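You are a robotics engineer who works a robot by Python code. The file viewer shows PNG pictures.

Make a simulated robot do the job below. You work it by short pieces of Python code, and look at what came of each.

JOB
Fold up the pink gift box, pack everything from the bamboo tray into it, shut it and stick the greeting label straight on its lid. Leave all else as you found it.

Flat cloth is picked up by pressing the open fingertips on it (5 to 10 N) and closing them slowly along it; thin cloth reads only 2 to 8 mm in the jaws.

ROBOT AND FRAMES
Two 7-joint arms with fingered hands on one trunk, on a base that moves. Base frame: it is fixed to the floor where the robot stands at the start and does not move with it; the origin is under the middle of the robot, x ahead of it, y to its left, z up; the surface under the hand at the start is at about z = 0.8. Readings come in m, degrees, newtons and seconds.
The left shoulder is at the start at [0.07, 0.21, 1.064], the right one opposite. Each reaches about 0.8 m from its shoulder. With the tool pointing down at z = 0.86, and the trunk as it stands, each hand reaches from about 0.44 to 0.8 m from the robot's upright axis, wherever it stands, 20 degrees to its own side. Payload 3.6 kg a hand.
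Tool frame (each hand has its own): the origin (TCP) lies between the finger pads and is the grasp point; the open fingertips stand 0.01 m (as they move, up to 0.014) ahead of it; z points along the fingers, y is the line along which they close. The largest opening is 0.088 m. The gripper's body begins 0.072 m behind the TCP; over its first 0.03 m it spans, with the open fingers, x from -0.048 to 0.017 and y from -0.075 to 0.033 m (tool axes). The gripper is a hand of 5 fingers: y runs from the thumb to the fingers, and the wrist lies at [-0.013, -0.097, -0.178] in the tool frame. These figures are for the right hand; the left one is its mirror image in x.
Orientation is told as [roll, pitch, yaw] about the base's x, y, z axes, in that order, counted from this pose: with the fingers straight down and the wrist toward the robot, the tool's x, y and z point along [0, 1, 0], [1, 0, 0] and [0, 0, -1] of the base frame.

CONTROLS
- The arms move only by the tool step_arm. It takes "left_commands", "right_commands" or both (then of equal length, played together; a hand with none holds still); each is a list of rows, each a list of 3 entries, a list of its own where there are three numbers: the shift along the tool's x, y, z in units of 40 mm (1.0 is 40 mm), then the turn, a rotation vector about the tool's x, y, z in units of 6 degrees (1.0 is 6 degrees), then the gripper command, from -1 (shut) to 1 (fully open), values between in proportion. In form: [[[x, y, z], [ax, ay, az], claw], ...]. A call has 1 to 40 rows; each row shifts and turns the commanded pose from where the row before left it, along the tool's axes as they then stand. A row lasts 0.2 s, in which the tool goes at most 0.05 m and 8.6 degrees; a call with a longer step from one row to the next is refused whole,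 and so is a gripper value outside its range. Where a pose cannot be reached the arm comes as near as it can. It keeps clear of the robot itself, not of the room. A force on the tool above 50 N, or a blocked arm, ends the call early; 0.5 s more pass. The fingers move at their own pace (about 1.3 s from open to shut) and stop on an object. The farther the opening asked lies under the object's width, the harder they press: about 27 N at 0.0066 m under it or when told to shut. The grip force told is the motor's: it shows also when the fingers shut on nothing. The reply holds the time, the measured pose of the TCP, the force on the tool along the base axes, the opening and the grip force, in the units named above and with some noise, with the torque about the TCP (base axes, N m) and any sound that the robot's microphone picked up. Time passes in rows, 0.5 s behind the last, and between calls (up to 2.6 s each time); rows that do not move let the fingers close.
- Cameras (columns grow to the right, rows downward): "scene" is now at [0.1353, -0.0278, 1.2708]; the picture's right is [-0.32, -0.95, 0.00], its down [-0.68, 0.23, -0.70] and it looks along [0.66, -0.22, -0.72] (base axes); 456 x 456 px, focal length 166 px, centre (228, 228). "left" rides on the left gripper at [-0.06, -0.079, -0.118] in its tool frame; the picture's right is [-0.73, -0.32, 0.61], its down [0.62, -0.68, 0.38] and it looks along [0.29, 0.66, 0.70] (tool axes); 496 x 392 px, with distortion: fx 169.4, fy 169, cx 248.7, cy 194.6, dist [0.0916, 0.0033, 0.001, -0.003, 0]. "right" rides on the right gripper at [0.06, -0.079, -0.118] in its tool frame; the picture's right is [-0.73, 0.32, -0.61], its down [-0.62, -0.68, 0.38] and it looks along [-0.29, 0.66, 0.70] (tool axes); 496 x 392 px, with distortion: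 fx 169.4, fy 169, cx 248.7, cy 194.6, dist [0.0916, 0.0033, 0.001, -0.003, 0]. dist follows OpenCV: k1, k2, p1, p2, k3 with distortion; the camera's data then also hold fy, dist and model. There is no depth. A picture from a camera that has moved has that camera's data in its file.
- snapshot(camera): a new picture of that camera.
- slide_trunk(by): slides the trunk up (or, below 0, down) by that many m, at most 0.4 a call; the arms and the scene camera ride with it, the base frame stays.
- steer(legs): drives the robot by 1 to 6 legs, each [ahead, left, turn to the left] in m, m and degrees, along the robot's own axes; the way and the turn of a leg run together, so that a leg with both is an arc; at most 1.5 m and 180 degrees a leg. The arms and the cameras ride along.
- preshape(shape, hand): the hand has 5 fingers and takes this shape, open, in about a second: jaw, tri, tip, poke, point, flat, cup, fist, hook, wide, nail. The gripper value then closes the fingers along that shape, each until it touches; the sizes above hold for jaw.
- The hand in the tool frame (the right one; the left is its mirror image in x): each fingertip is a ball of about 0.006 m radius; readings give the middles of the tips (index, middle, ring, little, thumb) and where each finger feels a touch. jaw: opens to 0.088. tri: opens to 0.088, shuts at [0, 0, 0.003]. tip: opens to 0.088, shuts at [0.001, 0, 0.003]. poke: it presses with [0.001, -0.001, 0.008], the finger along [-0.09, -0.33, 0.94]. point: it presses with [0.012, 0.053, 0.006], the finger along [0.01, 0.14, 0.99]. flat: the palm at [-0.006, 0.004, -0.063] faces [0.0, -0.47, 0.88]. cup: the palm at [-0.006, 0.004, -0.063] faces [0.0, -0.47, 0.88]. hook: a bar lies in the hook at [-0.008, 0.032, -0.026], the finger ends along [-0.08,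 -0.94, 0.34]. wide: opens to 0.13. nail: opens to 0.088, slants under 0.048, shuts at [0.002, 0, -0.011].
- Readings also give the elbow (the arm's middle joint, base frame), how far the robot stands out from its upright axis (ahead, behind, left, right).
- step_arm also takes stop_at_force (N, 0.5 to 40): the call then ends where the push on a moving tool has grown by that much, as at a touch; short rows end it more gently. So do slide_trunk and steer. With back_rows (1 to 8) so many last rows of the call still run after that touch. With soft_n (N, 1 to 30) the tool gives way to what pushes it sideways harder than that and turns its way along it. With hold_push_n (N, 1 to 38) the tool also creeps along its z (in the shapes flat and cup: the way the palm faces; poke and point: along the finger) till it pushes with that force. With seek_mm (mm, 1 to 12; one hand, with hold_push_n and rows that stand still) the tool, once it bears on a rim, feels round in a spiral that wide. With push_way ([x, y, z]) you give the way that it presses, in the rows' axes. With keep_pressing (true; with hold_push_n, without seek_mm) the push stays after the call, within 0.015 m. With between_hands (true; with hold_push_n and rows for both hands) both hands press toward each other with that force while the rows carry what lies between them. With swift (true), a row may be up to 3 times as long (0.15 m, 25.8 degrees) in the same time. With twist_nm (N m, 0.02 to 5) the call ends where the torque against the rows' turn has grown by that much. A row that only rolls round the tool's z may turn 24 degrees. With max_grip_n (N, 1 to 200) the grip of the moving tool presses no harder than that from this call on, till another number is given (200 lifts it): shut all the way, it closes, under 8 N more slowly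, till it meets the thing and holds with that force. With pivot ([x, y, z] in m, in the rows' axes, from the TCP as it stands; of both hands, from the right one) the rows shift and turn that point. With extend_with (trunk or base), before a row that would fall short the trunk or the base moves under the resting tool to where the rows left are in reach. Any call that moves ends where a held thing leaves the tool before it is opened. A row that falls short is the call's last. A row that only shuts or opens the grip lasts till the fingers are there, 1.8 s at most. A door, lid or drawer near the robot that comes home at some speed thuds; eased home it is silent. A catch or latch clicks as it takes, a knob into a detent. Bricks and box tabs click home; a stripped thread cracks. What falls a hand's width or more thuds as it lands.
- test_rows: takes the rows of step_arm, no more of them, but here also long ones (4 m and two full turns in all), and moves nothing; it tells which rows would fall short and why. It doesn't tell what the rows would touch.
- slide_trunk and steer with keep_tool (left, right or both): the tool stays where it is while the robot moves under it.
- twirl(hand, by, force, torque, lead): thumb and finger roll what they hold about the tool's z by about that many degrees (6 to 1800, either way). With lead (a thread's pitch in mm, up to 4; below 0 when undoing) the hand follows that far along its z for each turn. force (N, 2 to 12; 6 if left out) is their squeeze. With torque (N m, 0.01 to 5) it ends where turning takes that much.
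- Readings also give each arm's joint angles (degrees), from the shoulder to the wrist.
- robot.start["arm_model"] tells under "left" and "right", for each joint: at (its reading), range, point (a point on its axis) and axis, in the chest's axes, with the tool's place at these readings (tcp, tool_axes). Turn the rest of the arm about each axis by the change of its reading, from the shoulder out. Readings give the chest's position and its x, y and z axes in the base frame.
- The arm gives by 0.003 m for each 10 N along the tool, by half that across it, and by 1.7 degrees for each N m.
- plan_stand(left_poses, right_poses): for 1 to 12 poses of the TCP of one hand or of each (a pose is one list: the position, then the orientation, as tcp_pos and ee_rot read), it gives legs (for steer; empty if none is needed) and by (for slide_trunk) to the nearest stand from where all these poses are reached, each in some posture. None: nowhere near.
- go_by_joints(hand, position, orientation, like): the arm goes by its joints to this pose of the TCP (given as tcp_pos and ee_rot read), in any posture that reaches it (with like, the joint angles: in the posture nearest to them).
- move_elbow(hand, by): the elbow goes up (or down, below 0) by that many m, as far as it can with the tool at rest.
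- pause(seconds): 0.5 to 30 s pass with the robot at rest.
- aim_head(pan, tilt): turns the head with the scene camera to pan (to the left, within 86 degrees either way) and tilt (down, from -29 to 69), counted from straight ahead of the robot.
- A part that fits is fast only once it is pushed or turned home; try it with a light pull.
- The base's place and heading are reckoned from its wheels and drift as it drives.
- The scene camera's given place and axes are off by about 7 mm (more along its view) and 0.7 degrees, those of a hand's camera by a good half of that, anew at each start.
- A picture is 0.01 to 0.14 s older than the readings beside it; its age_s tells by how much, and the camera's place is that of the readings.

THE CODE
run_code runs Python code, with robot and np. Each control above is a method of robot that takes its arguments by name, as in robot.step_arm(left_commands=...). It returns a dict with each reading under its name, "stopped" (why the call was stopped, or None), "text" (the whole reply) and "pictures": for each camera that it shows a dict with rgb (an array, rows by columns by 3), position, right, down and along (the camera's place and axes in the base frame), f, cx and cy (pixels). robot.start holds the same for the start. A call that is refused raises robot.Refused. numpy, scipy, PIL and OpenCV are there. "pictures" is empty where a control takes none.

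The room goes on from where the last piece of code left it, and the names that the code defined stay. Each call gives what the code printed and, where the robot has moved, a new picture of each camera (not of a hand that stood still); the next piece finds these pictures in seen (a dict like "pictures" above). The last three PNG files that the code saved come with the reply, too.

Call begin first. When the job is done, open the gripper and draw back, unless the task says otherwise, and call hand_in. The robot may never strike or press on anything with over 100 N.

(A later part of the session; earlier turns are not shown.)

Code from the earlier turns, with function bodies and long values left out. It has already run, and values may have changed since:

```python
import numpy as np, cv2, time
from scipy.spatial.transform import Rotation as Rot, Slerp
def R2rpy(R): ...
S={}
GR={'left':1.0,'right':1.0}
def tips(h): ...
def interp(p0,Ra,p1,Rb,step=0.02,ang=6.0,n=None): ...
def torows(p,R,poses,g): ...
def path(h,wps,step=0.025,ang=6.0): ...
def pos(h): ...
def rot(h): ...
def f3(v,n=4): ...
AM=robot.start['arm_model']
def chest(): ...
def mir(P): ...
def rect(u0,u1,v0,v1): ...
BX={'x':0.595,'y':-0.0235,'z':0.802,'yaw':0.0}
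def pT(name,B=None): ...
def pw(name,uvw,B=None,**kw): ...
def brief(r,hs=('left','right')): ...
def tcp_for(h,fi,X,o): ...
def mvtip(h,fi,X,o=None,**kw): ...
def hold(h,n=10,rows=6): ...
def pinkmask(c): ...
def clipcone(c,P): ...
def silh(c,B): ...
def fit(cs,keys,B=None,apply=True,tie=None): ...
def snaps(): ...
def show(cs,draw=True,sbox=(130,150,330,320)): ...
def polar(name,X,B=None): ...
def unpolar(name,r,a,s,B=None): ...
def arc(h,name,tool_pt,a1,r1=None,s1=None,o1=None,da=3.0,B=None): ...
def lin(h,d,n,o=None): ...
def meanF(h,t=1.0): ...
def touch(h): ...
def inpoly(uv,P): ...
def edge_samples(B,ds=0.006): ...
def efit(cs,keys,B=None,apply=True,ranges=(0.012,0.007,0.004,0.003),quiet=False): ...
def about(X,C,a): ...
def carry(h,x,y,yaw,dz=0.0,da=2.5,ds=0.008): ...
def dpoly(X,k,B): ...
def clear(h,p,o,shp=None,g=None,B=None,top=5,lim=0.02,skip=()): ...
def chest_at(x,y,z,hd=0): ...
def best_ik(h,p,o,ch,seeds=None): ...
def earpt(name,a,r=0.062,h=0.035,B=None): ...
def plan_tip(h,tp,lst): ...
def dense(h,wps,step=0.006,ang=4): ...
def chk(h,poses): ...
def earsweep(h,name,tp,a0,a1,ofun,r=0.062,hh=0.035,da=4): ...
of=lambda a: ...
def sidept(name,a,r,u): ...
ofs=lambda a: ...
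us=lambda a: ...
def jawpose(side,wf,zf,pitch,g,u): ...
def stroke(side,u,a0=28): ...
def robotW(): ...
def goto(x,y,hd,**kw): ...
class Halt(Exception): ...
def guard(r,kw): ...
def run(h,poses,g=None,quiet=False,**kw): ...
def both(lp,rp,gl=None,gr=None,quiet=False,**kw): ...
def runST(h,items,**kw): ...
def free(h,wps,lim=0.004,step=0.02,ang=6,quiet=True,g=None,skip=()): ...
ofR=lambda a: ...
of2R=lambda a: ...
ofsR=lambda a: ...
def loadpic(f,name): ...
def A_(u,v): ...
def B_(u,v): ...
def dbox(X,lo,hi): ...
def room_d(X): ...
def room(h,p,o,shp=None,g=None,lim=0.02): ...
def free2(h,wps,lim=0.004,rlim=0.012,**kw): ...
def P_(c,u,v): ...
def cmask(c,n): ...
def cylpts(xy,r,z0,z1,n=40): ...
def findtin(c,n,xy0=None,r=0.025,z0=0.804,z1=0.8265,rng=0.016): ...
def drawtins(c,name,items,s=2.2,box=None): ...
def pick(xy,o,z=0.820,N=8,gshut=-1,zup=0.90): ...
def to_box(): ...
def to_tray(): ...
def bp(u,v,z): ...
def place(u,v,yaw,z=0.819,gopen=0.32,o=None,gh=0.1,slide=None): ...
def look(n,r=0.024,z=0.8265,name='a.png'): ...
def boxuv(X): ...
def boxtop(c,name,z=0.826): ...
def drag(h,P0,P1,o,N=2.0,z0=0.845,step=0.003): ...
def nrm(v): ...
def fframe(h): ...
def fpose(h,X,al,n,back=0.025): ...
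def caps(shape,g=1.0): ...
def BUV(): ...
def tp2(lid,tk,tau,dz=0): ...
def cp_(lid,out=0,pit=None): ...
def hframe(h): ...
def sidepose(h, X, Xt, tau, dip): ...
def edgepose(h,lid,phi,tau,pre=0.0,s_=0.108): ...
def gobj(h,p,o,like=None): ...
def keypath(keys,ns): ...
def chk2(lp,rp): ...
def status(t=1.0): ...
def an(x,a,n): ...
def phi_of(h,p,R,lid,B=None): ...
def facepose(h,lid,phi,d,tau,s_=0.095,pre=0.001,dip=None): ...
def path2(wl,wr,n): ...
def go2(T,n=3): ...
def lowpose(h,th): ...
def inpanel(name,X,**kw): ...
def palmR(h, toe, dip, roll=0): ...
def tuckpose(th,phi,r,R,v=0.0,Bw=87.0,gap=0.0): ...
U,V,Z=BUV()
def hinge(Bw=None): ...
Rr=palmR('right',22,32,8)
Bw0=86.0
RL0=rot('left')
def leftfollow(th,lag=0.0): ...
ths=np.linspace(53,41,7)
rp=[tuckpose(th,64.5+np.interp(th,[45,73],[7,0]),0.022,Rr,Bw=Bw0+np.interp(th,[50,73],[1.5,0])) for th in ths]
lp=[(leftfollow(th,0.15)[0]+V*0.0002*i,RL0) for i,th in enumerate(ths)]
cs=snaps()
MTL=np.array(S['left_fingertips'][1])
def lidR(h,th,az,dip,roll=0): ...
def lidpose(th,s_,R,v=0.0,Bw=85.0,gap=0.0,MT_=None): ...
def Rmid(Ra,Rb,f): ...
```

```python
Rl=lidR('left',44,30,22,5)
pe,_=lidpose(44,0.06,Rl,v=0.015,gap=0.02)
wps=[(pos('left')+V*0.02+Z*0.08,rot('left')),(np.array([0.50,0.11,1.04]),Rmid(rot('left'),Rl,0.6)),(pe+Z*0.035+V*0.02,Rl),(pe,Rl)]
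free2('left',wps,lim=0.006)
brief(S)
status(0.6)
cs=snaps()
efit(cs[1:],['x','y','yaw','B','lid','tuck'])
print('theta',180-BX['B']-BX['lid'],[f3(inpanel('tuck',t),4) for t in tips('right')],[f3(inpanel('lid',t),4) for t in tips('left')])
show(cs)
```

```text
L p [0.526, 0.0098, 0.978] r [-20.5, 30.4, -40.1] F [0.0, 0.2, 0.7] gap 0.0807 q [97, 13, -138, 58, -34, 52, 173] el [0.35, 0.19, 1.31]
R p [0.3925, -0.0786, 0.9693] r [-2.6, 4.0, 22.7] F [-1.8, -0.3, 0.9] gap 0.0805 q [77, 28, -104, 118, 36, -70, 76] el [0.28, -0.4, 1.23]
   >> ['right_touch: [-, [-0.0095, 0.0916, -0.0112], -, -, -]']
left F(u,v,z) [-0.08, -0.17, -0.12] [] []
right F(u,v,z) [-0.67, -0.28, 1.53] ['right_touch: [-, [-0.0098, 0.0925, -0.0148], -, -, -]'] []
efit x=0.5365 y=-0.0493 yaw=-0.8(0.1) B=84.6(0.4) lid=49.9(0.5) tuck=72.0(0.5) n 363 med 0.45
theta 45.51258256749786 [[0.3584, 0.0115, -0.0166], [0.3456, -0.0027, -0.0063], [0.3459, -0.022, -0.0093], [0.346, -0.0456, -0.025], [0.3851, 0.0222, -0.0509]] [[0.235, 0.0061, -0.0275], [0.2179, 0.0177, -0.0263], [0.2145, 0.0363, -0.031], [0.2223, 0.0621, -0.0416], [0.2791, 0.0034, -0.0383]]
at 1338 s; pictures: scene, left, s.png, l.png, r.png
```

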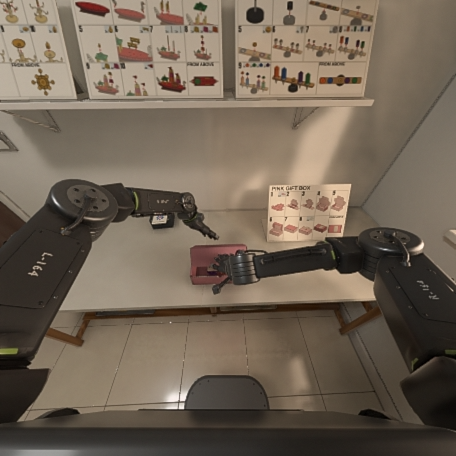

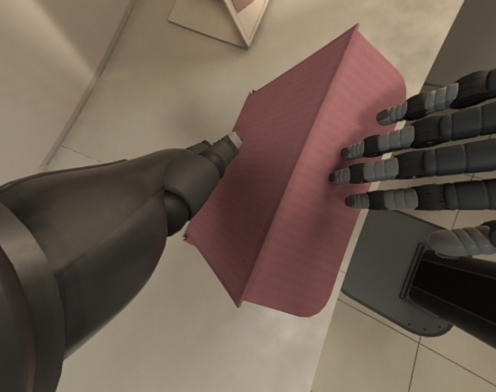

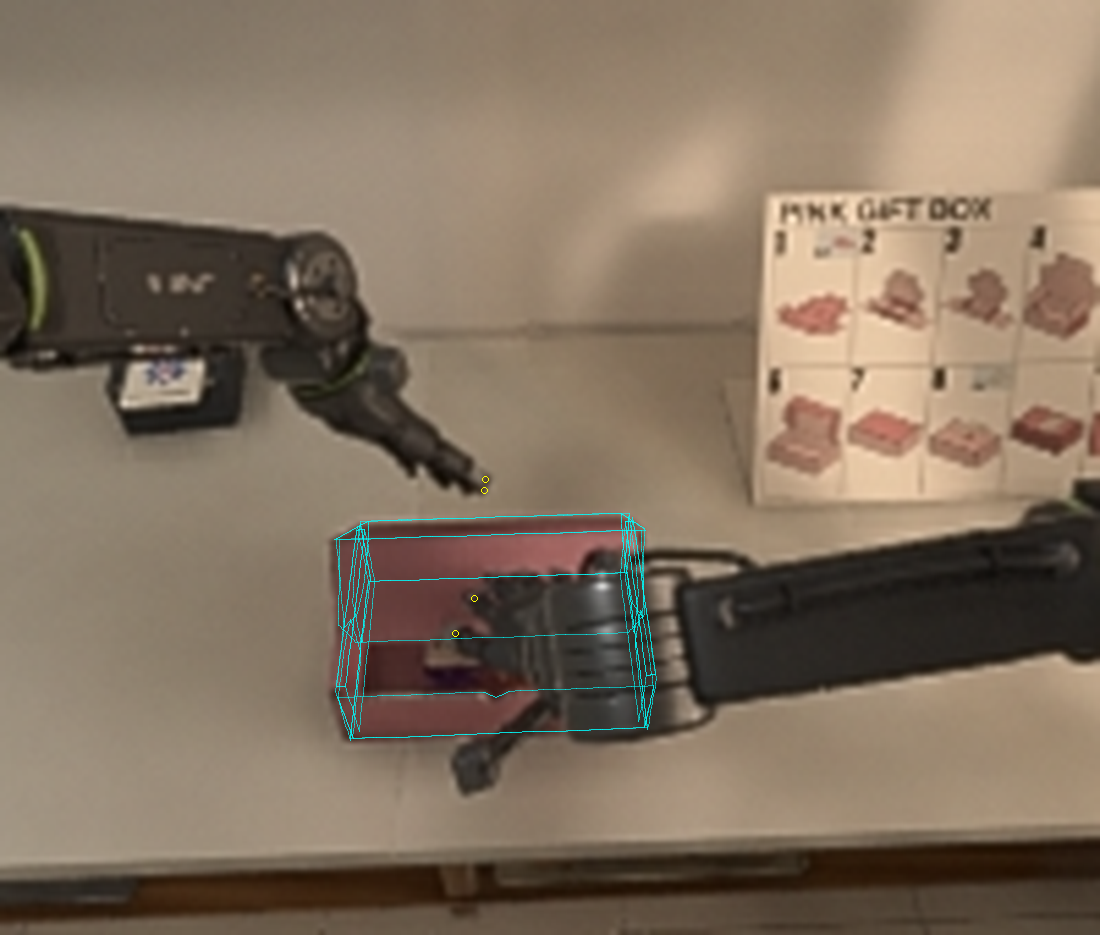

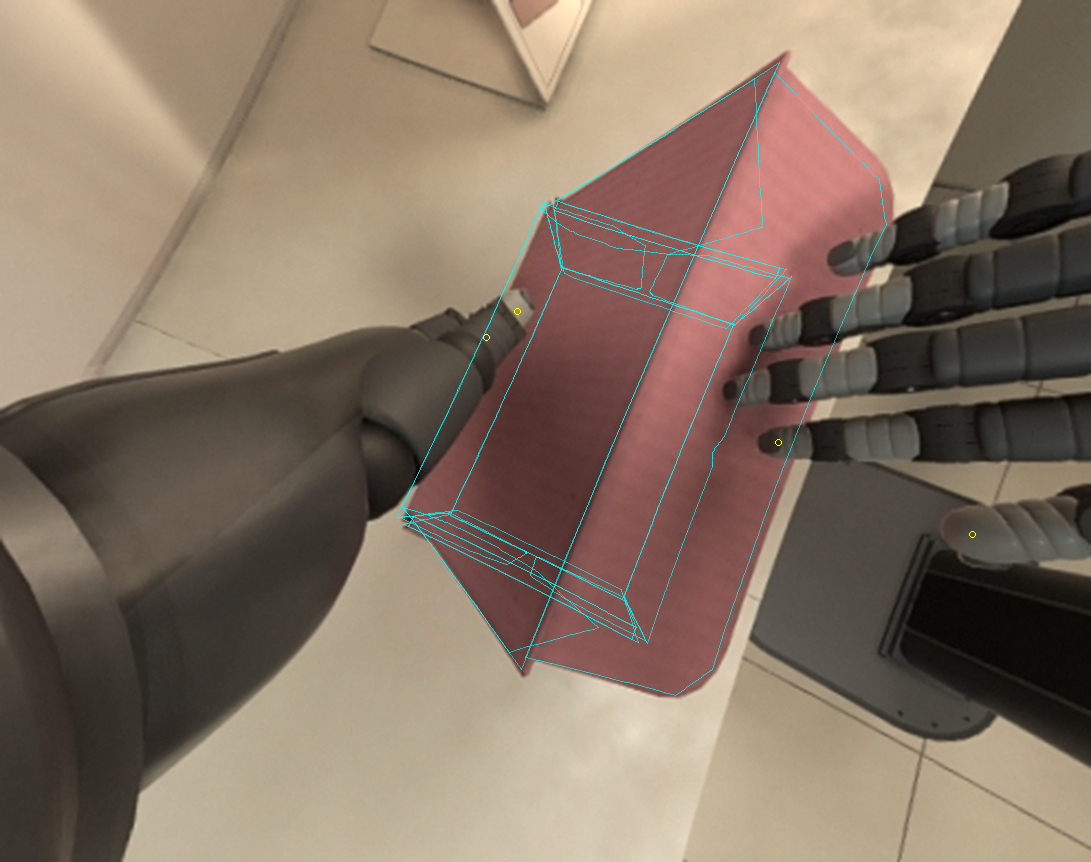

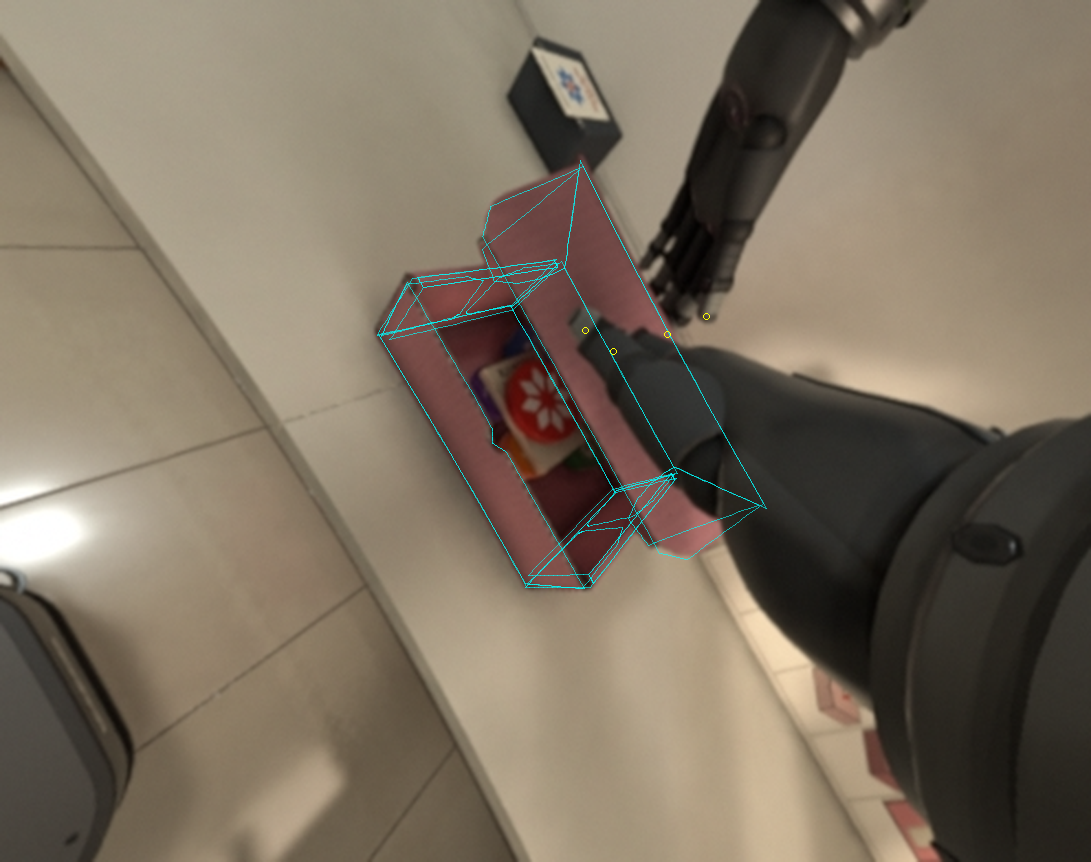

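```python
U,V,Z=BUV()
thn=180-BX['B']-BX['lid']; H0=hinge()
XR0=tips('right')[1]; pR0=pos('right'); RR0=rot('right')
def rightfollow(th):
    X=H0+Rot.from_rotvec(-V*np.radians(thn-th)).as_matrix()@(XR0-H0); return pR0+(X-XR0),RR0
ths=np.linspace(thn-1.5,35,7)
rp=[rightfollow(t) for t in ths]
lp=[lidpose(t,0.06,Rl,v=0.012,Bw=84.6,gap=g) for t,g in zip(ths,np.linspace(0.016,0.0,7))]
both(lp,rp,quiet=True,stop_at_force=4)
print(S.get('stopped'))
status(0.6)
cs=snaps(); BX['lid']=60
efit(cs[1:],['x','y','yaw','B','lid','tuck'])
print('theta',180-BX['B']-BX['lid'],[f3(inpanel('tuck',t),4) for t in tips('right')[:3]],[f3(inpanel('lid',t),4) for t in tips('left')[:3]])
show(cs)
```

```text
None
left F(u,v,z) [0.09, -0.07, -0.01] [] []
right F(u,v,z) [-0.55, -0.06, 1.23] ['right_touch: [-, [-0.0096, 0.0924, -0.0118], -, -, -]'] []
efit x=0.5349 y=-0.0491 yaw=-0.9(0.1) B=81.5(0.4) lid=64.1(0.4) tuck=75.8(0.5) n 335 med 0.37
theta 34.345109338627225 [[0.3566, 0.0099, -0.0248], [0.35, -0.0054, -0.0114], [0.3463, -0.0237, -0.0147]] [[0.2354, 0.0011, -0.0155], [0.2189, 0.0128, -0.0112], [0.2149, 0.0314, -0.0154]]
at 1343 s; pictures: scene, right, left, s.png, l.png, r.png
```

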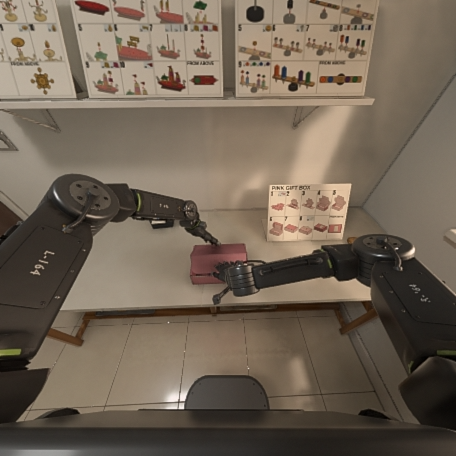

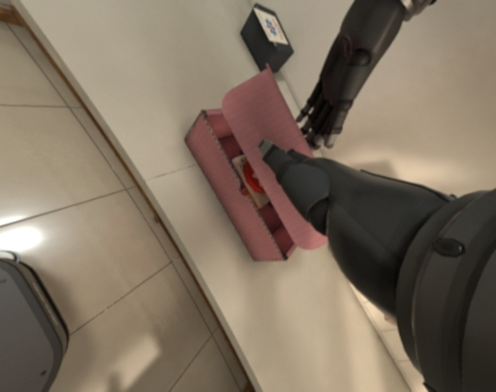

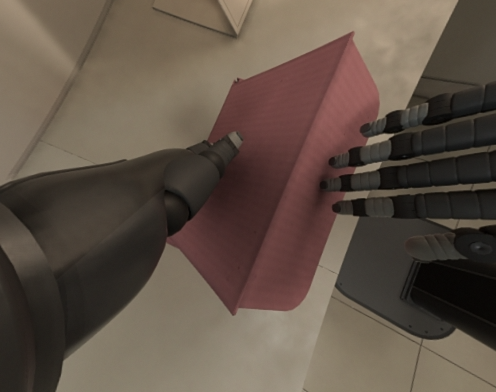

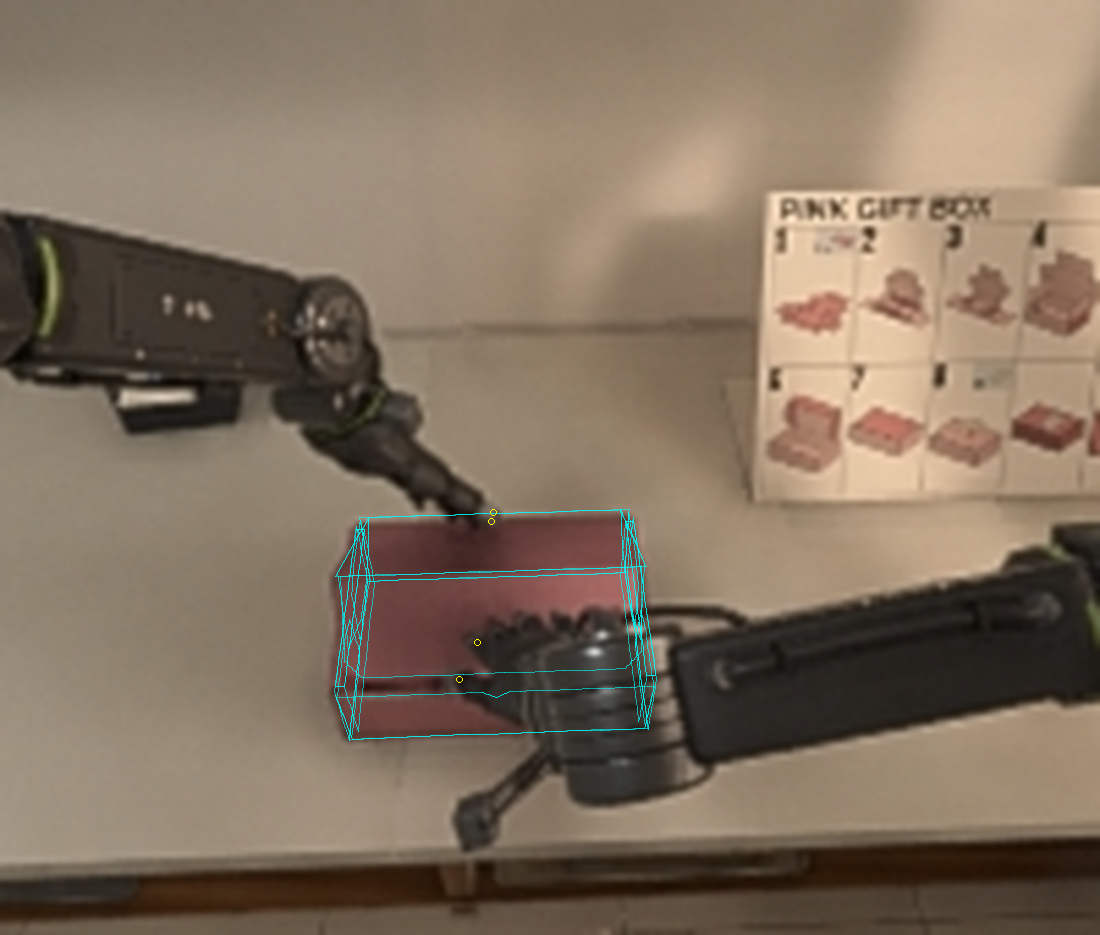

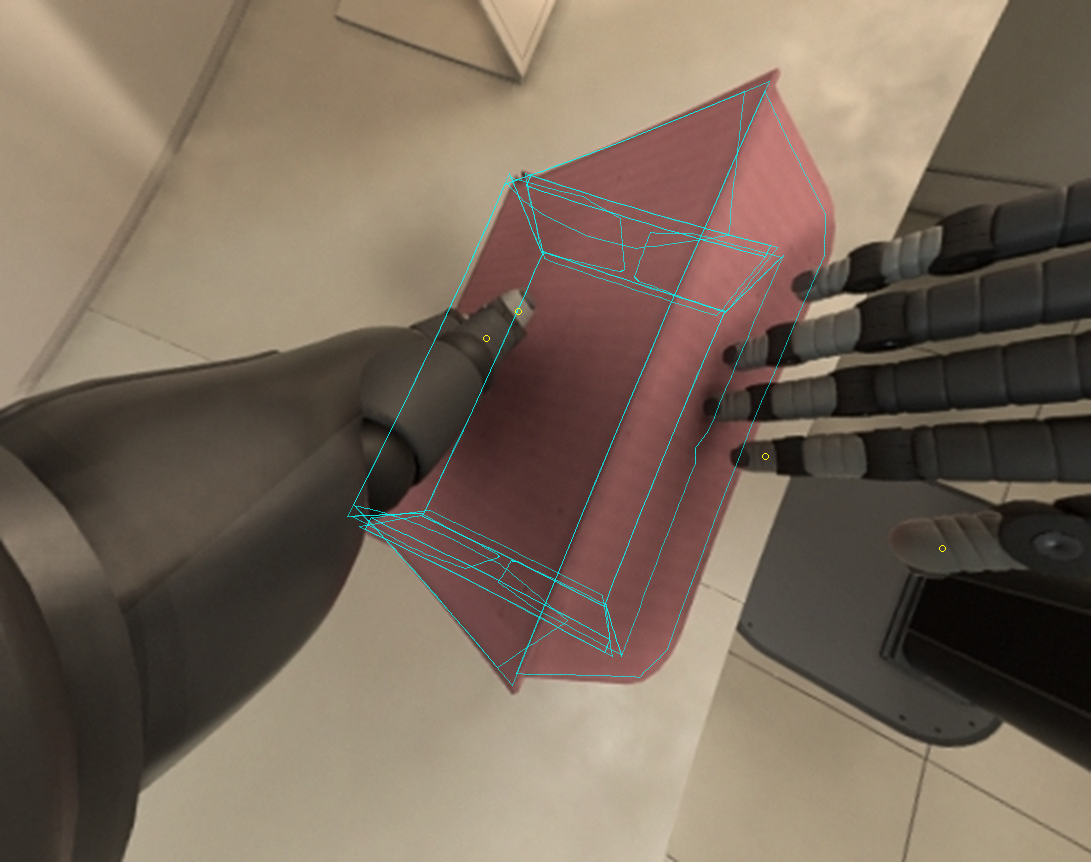

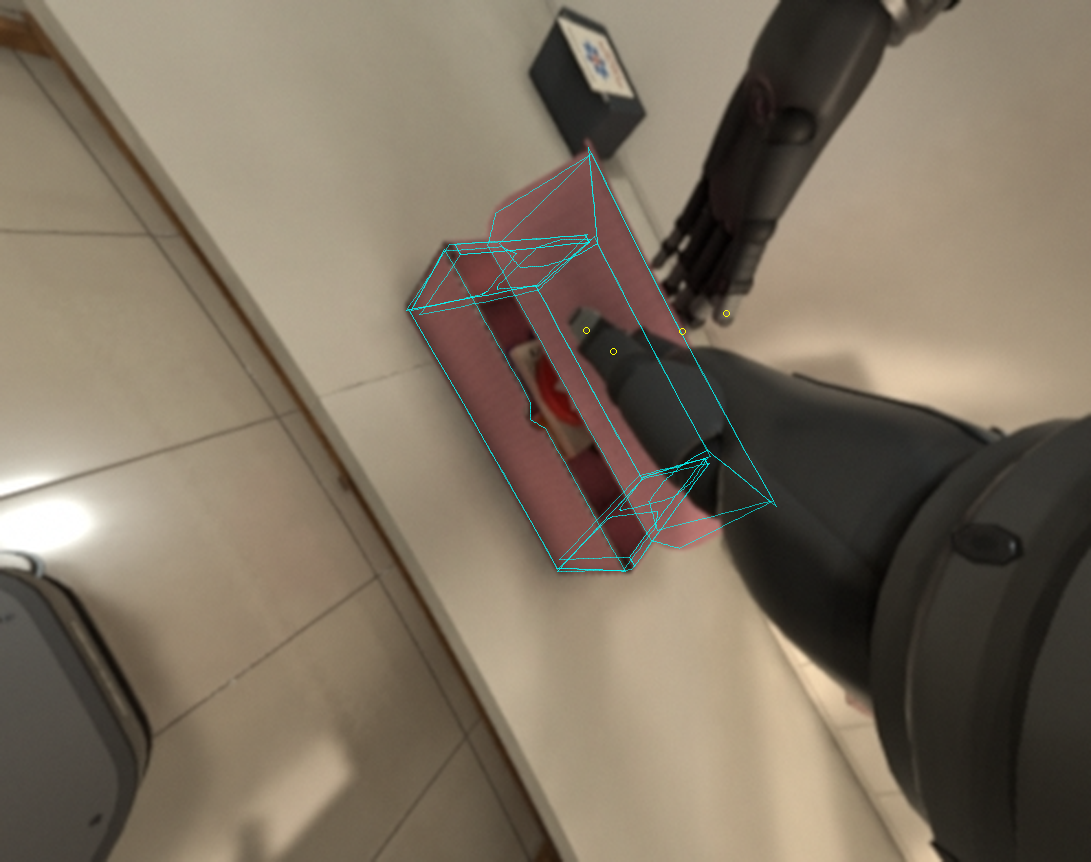

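```python
BX.update(x=0.5362,B=84.5,lid=61,tuck=74)
U,V,Z=BUV()
t=np.radians(34); nl=U*np.sin(t)+Z*np.cos(t)
run('left',[(pos('left')-nl*0.002*k,Rl) for k in (1,2,3)],quiet=True)
status(0.6)
run('left',[(pos('left')-nl*0.0015*k,Rl) for k in (1,2)],quiet=True)
status(0.6)
t2=np.radians(40); nt=-U*np.sin(t2)+Z*np.cos(t2)
run('right',[(pos('right')+nt*0.004*k,rot('right')) for k in (1,2,3,4)],quiet=True)
status(0.6)
cs=snaps()
efit(cs,['x','y','yaw','B','lid','tuck'])
print('theta',180-BX['B']-BX['lid'],[f3(inpanel('tuck',t),4) for t in tips('right')[:3]],[f3(inpanel('lid',t),4) for t in tips('left')[:3]])
show(cs)
```

```text
left F(u,v,z) [0.37, 0.16, 0.79] [] []
right F(u,v,z) [-1.46, 0.06, 1.13] ['right_touch: [-, [-0.0119, 0.0935, -0.0139], -, -, -]'] []
left F(u,v,z) [0.4, -0.15, -0.03] ['left_touch: [-, [0.0092, 0.0906, -0.0145], -, -, -]'] []
right F(u,v,z) [-0.48, 0.23, 0.87] ['right_touch: [-, [-0.0127, 0.0945, -0.0136], -, -, -]'] []
left F(u,v,z) [0.77, 0.67, 2.8] ['left_touch: [-, [0.0082, 0.0903, -0.0126], -, -, -]'] []
right F(u,v,z) [0.26, -0.09, -0.19] [] []
efit x=0.5364 y=-0.0495 yaw=-0.9(0.1) B=86.1(0.4) lid=60.3(0.5) tuck=66.9(0.6) n 585 med 0.51
theta 33.6649139303357 [[0.3548, 0.0114, -0.0304], [0.3457, -0.0039, -0.0183], [0.3433, -0.0222, -0.0218]] [[0.2294, -0.001, -0.0091], [0.2136, 0.0119, -0.0042], [0.2086, 0.0292, -0.0085]]
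at 1355 s; pictures: scene, right, left, s.png, l.png, r.png
```

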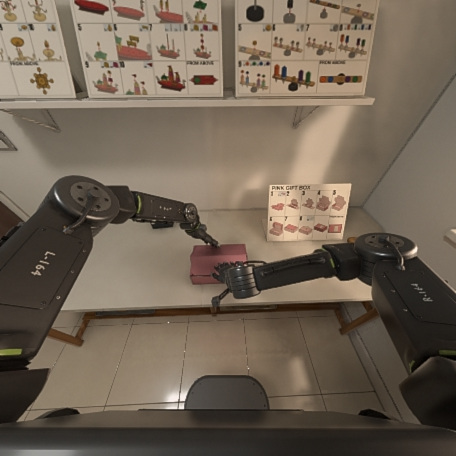

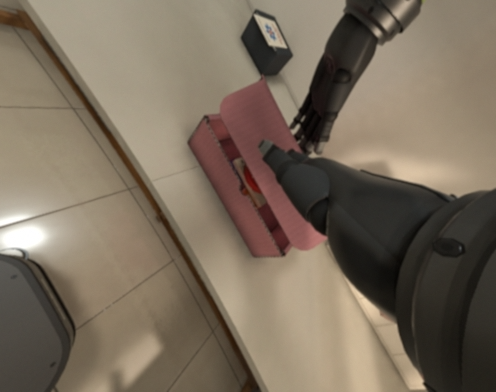

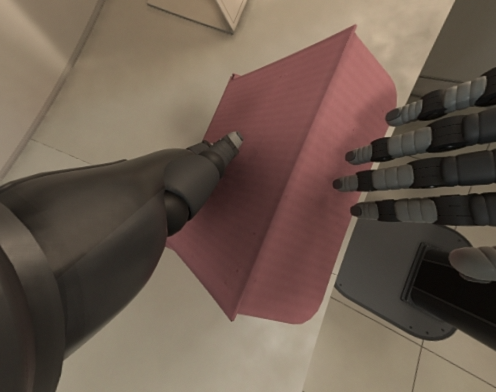

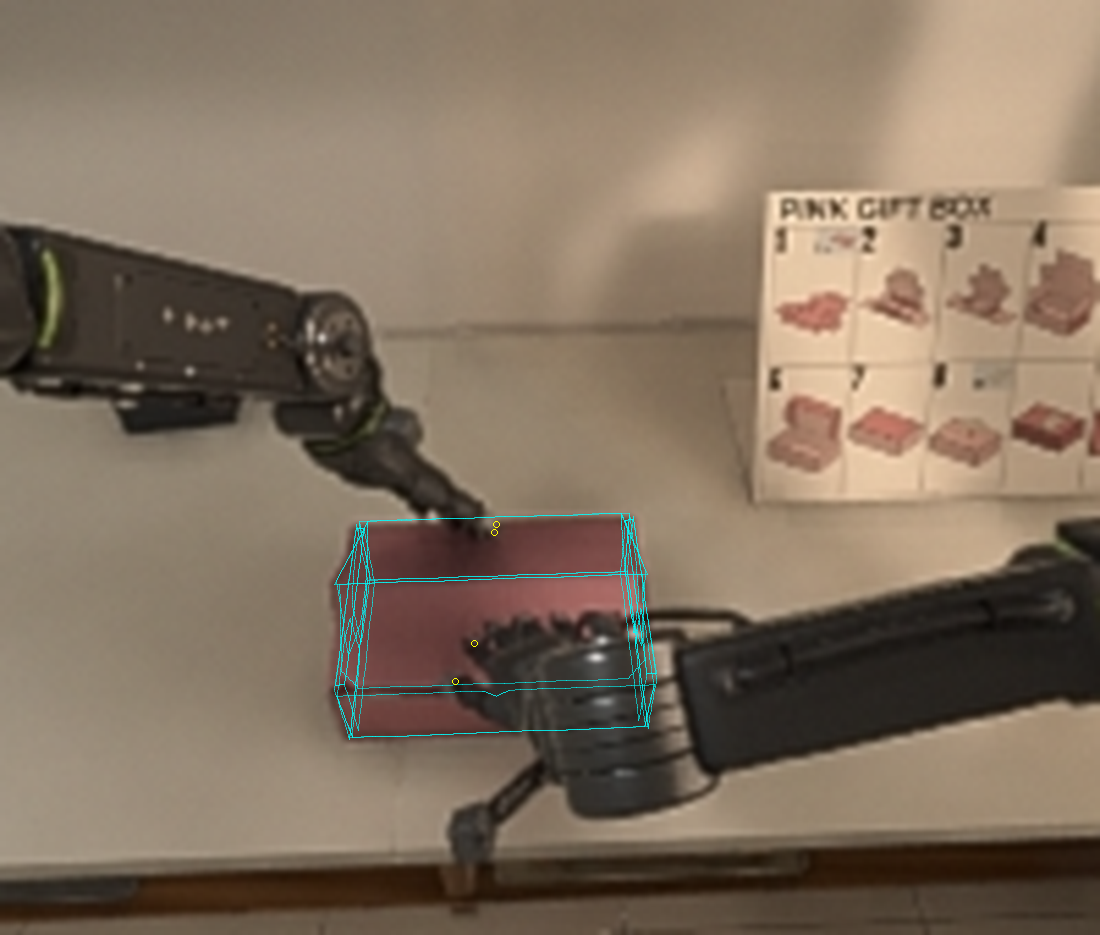

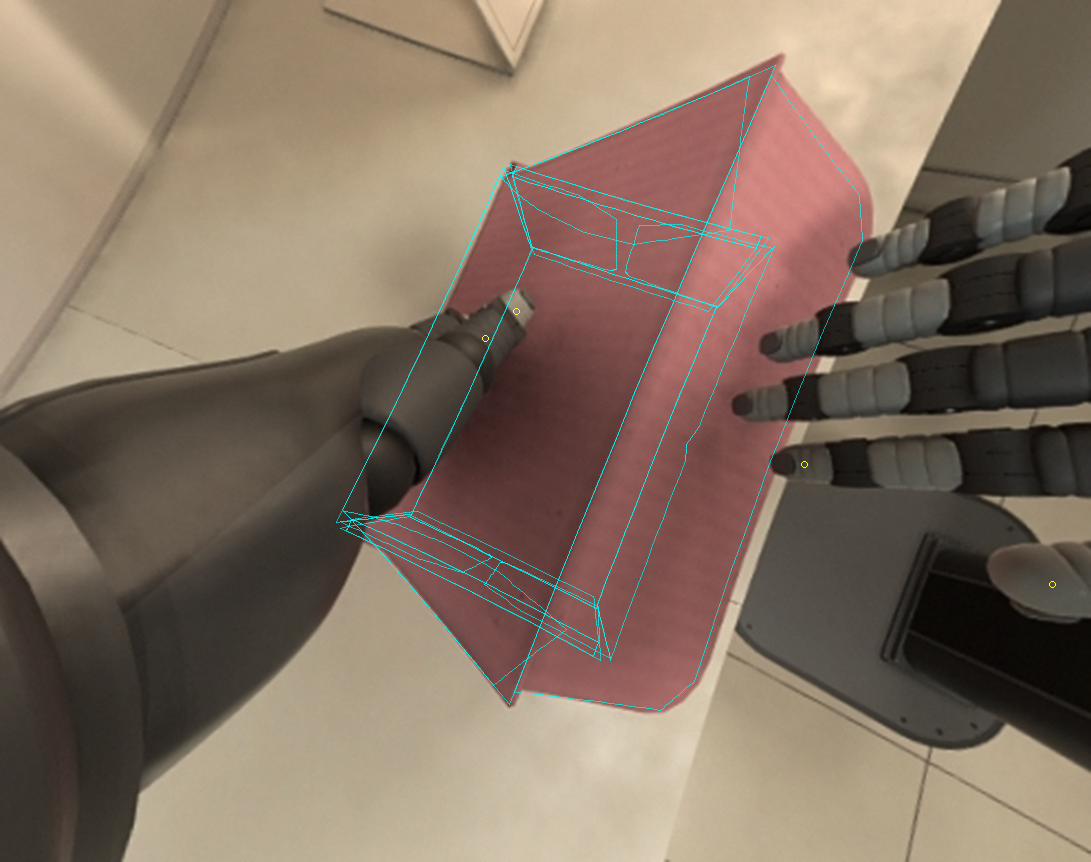

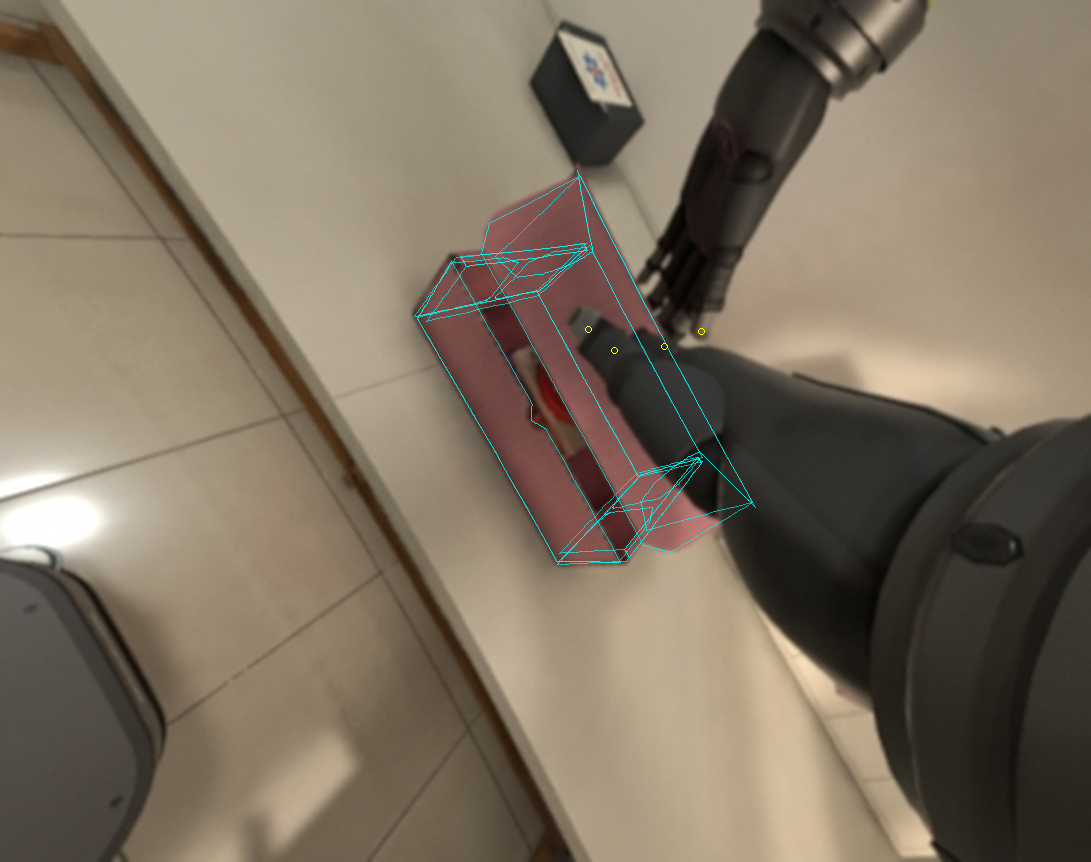

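```python
th1=180-BX['B']-BX['lid']; Bw1=BX['B']
MT=np.array(S['right_fingertips'][1]); print(MT)
Rr=palmR('right',18,30,6)
ps=interp(pos('right'),rot('right'),*tuckpose(th1,67,0.053,Rr,Bw=Bw1,gap=0.008),n=4)
ps+=[tuckpose(th1,ph,0.053,Rr,Bw=Bw1,gap=-0.002) for ph in np.linspace(67,87,9)]
chk('right',ps)
run('right',ps[:4],quiet=True)
run('right',ps[4:],quiet=True,stop_at_force=6); print(S.get('stopped'))
status(0.6)
cs=snaps(); BX['tuck']=86
efit(cs,['x','y','yaw','B','lid','tuck'])
print('theta',180-BX['B']-BX['lid'],[f3(inpanel('tuck',t),4) for t in tips('right')[:3]],[f3(inpanel('lid',t),4) for t in tips('left')[:3]])
show(cs)
```

```text
[-0.0095  0.0886 -0.0161]
every row is in reach
None
left F(u,v,z) [0.42, 0.1, 0.65] ['left_touch: [-, [0.0091, 0.0887, -0.0111], -, -, -]'] []
right F(u,v,z) [-2.49, -0.27, 1.03] ['right_touch: [-, [-0.0131, 0.0964, -0.0173], -, -, -]'] []
efit x=0.5381 y=-0.0497 yaw=-0.9(0.1) B=85.4(0.4) lid=61.9(0.4) tuck=86.9(0.4) n 648 med 0.48
theta 32.6627274022124 [[0.3666, 0.0154, -0.0255], [0.3603, -0.0001, -0.0116], [0.3588, -0.0187, -0.0152]] [[0.2332, 0.0008, -0.0082], [0.2172, 0.0117, -0.0031], [0.2125, 0.031, -0.0073]]
at 1362 s; pictures: scene, right, s.png, l.png, r.png
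```

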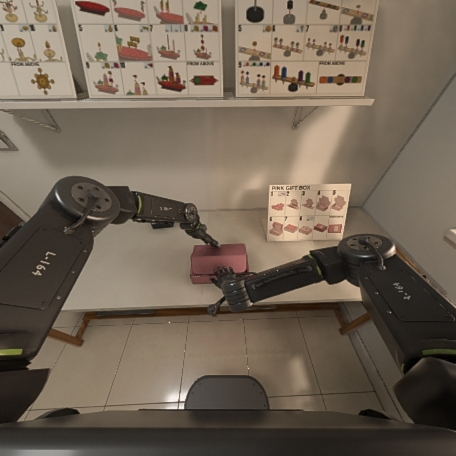

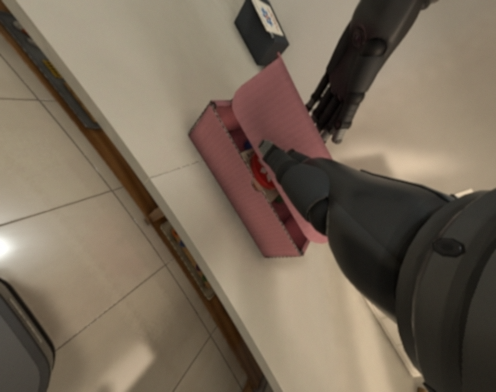

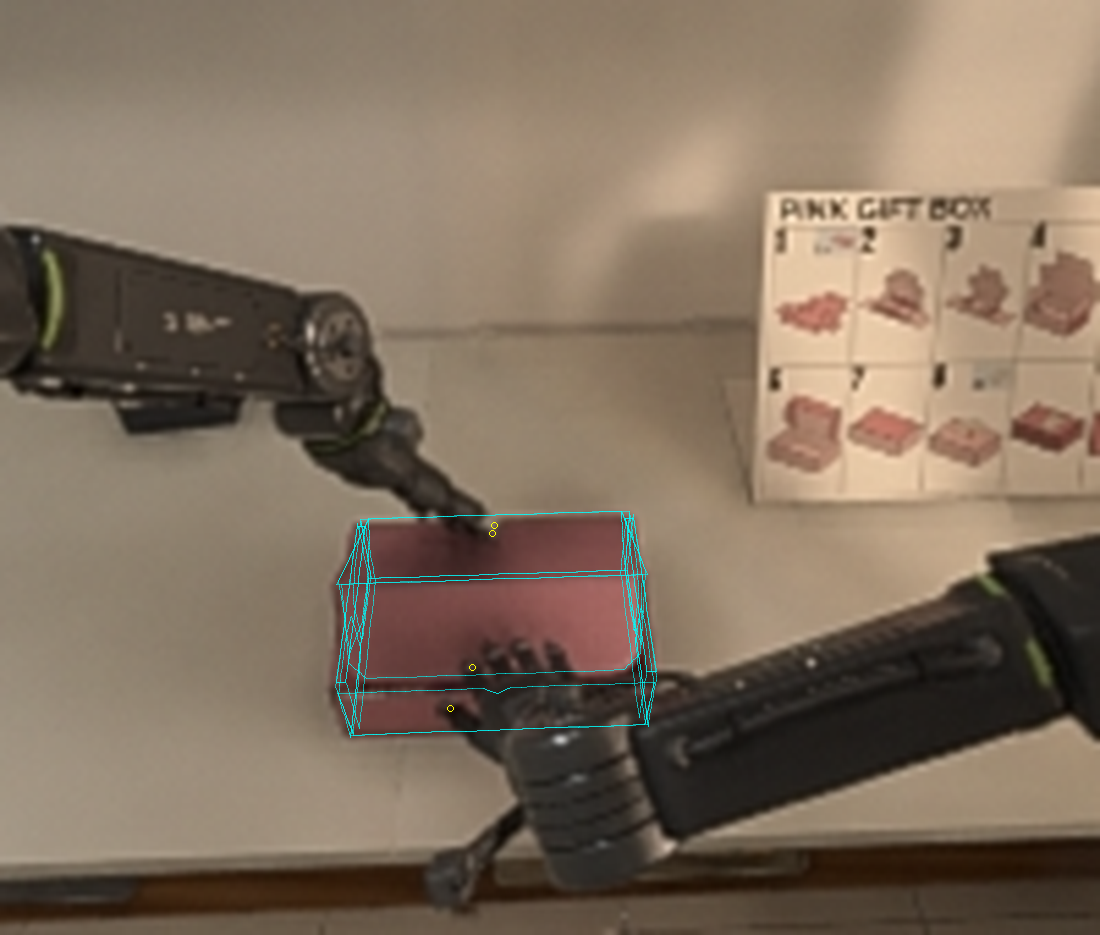

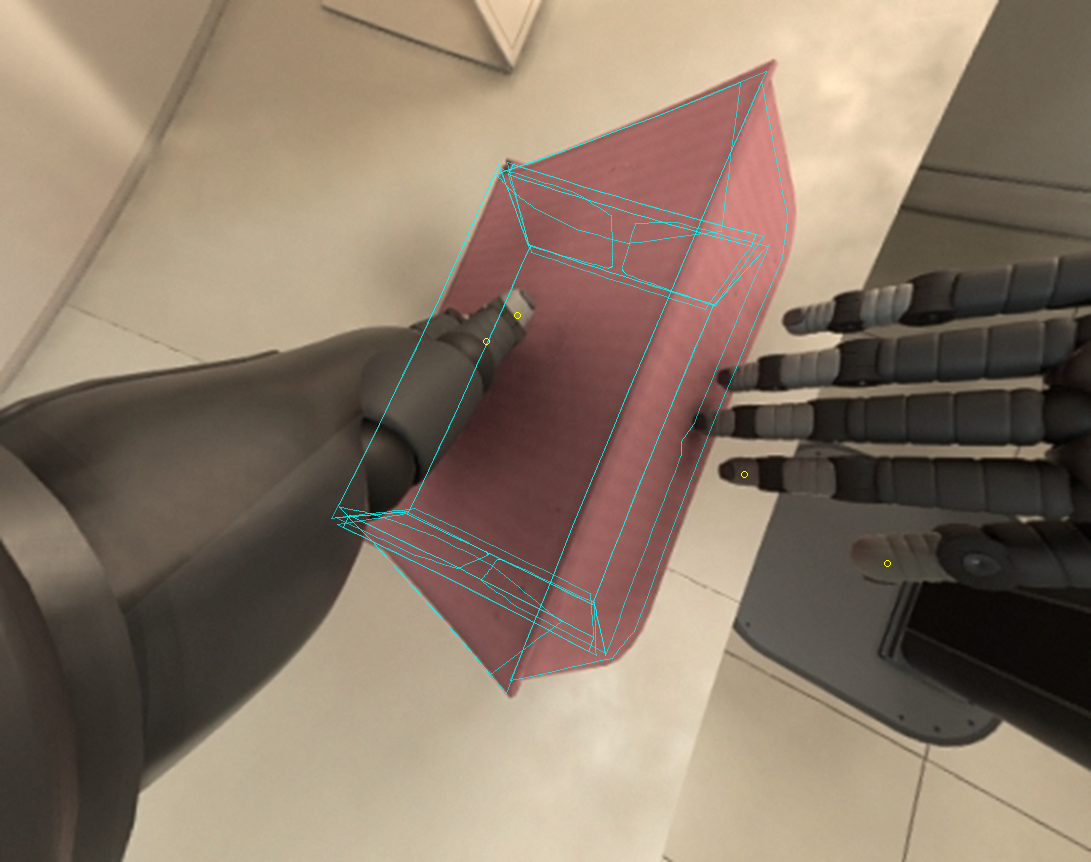

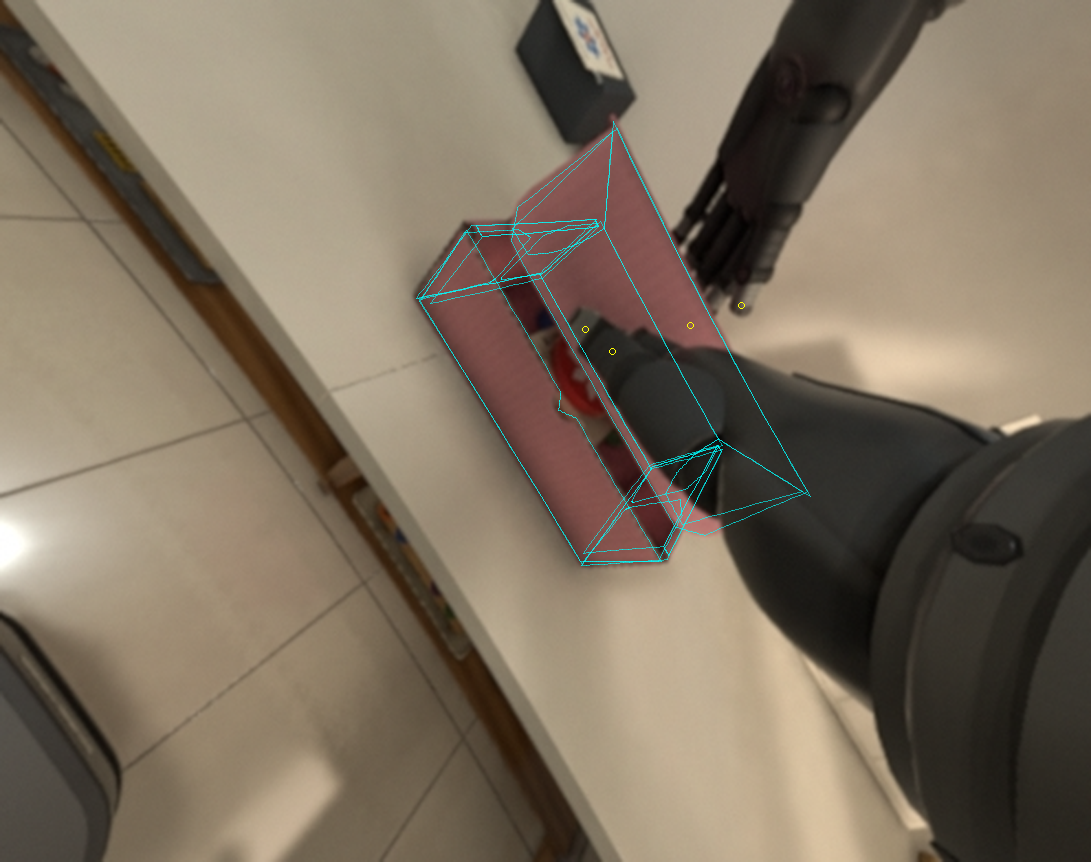

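```python
def tipinfo():
    T=pw('tuck',[0.383,0,-0.003]); Fw=pw('F',[-0.156,0.05,0]); 
    print('tuck tip outer u %.4f z %.4f | front rim inner u %.4f z %.4f | theta %.1f phi %.1f B %.1f x %.4f'%(boxuv(T)[0],T[2],boxuv(Fw)[0],Fw[2],180-BX['B']-BX['lid'],BX['tuck'],BX['B'],BX['x']))
tipinfo()
def rel_moves(seq,extraL=0.0):
    # sticking contacts: follow the model from the present state through (theta,phi) pairs
    cR=inpanel('tuck',tips('right')[1]); cL=inpanel('lid',tips('left')[1]); XR=tips('right')[1]; XL=tips('left')[1]
    lp=[];rp=[]
    for i,(th,ph) in enumerate(seq):
        b=dict(BX,lid=180-BX['B']-th,tuck=ph); f=(i+1)/len(seq)
        rp.append((pos('right')+pw('tuck',cR,B=b)-XR,rot('right')))
        lp.append((pos('left')+pw('lid',cL+np.array([0,0,extraL*f]),B=b)-XL,rot('left')))
    return lp,rp
thc=180-BX['B']-BX['lid']
lp,rp=rel_moves(list(zip(np.linspace(thc,30.5,8)[1:],np.linspace(BX['tuck'],101,8)[1:])),0.001)
print(f3(lp[-1][0]-pos('left'),4),f3(rp[-1][0]-pos('right'),4))
both(lp,rp,quiet=True,stop_at_force=6); print(S.get('stopped'))
status(0.6)
cs=snaps(); BX['tuck']=98; BX['lid']+=2; BX['x']+=0.002
efit(cs,['x','y','yaw','B','lid','tuck'])
print([f3(inpanel('tuck',t),4) for t in tips('right')[:3]],[f3(inpanel('lid',t),4) for t in tips('left')[:3]]); tipinfo()
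show(cs)
```

```text
tuck tip outer u -0.0899 z 0.9082 | front rim inner u -0.0841 z 0.8808 | theta 32.7 phi 86.9 B 85.4 x 0.5381
[-0.0018, 0.0, -0.0027] [0.0078, -0.0001, -0.0143]
None
left F(u,v,z) [0.02, -0.3, 0.0] ['left_touch: [-, [0.0088, 0.0907, -0.0116], -, -, -]'] []
right F(u,v,z) [-2.4, 1.08, 1.46] ['right_touch: [-, [-0.0127, 0.0939, -0.0136], -, -, -]'] []
efit x=0.5409 y=-0.0478 yaw=-0.8(0.1) B=91.3(0.3) lid=59.2(0.4) tuck=102.4(0.4) n 662 med 0.6
[[0.3581, 0.0155, -0.0231], [0.3593, -0.001, -0.0101], [0.354, -0.0187, -0.0109]] [[0.2278, -0.0022, -0.0118], [0.2102, 0.0095, -0.006], [0.2071, 0.0279, -0.0098]]
tuck tip outer u -0.0819 z 0.8898 | front rim inner u -0.0841 z 0.8808 | theta 29.5 phi 102.4 B 91.3 x 0.5409
at 1366 s; pictures: scene, right, s.png, l.png, r.png
```

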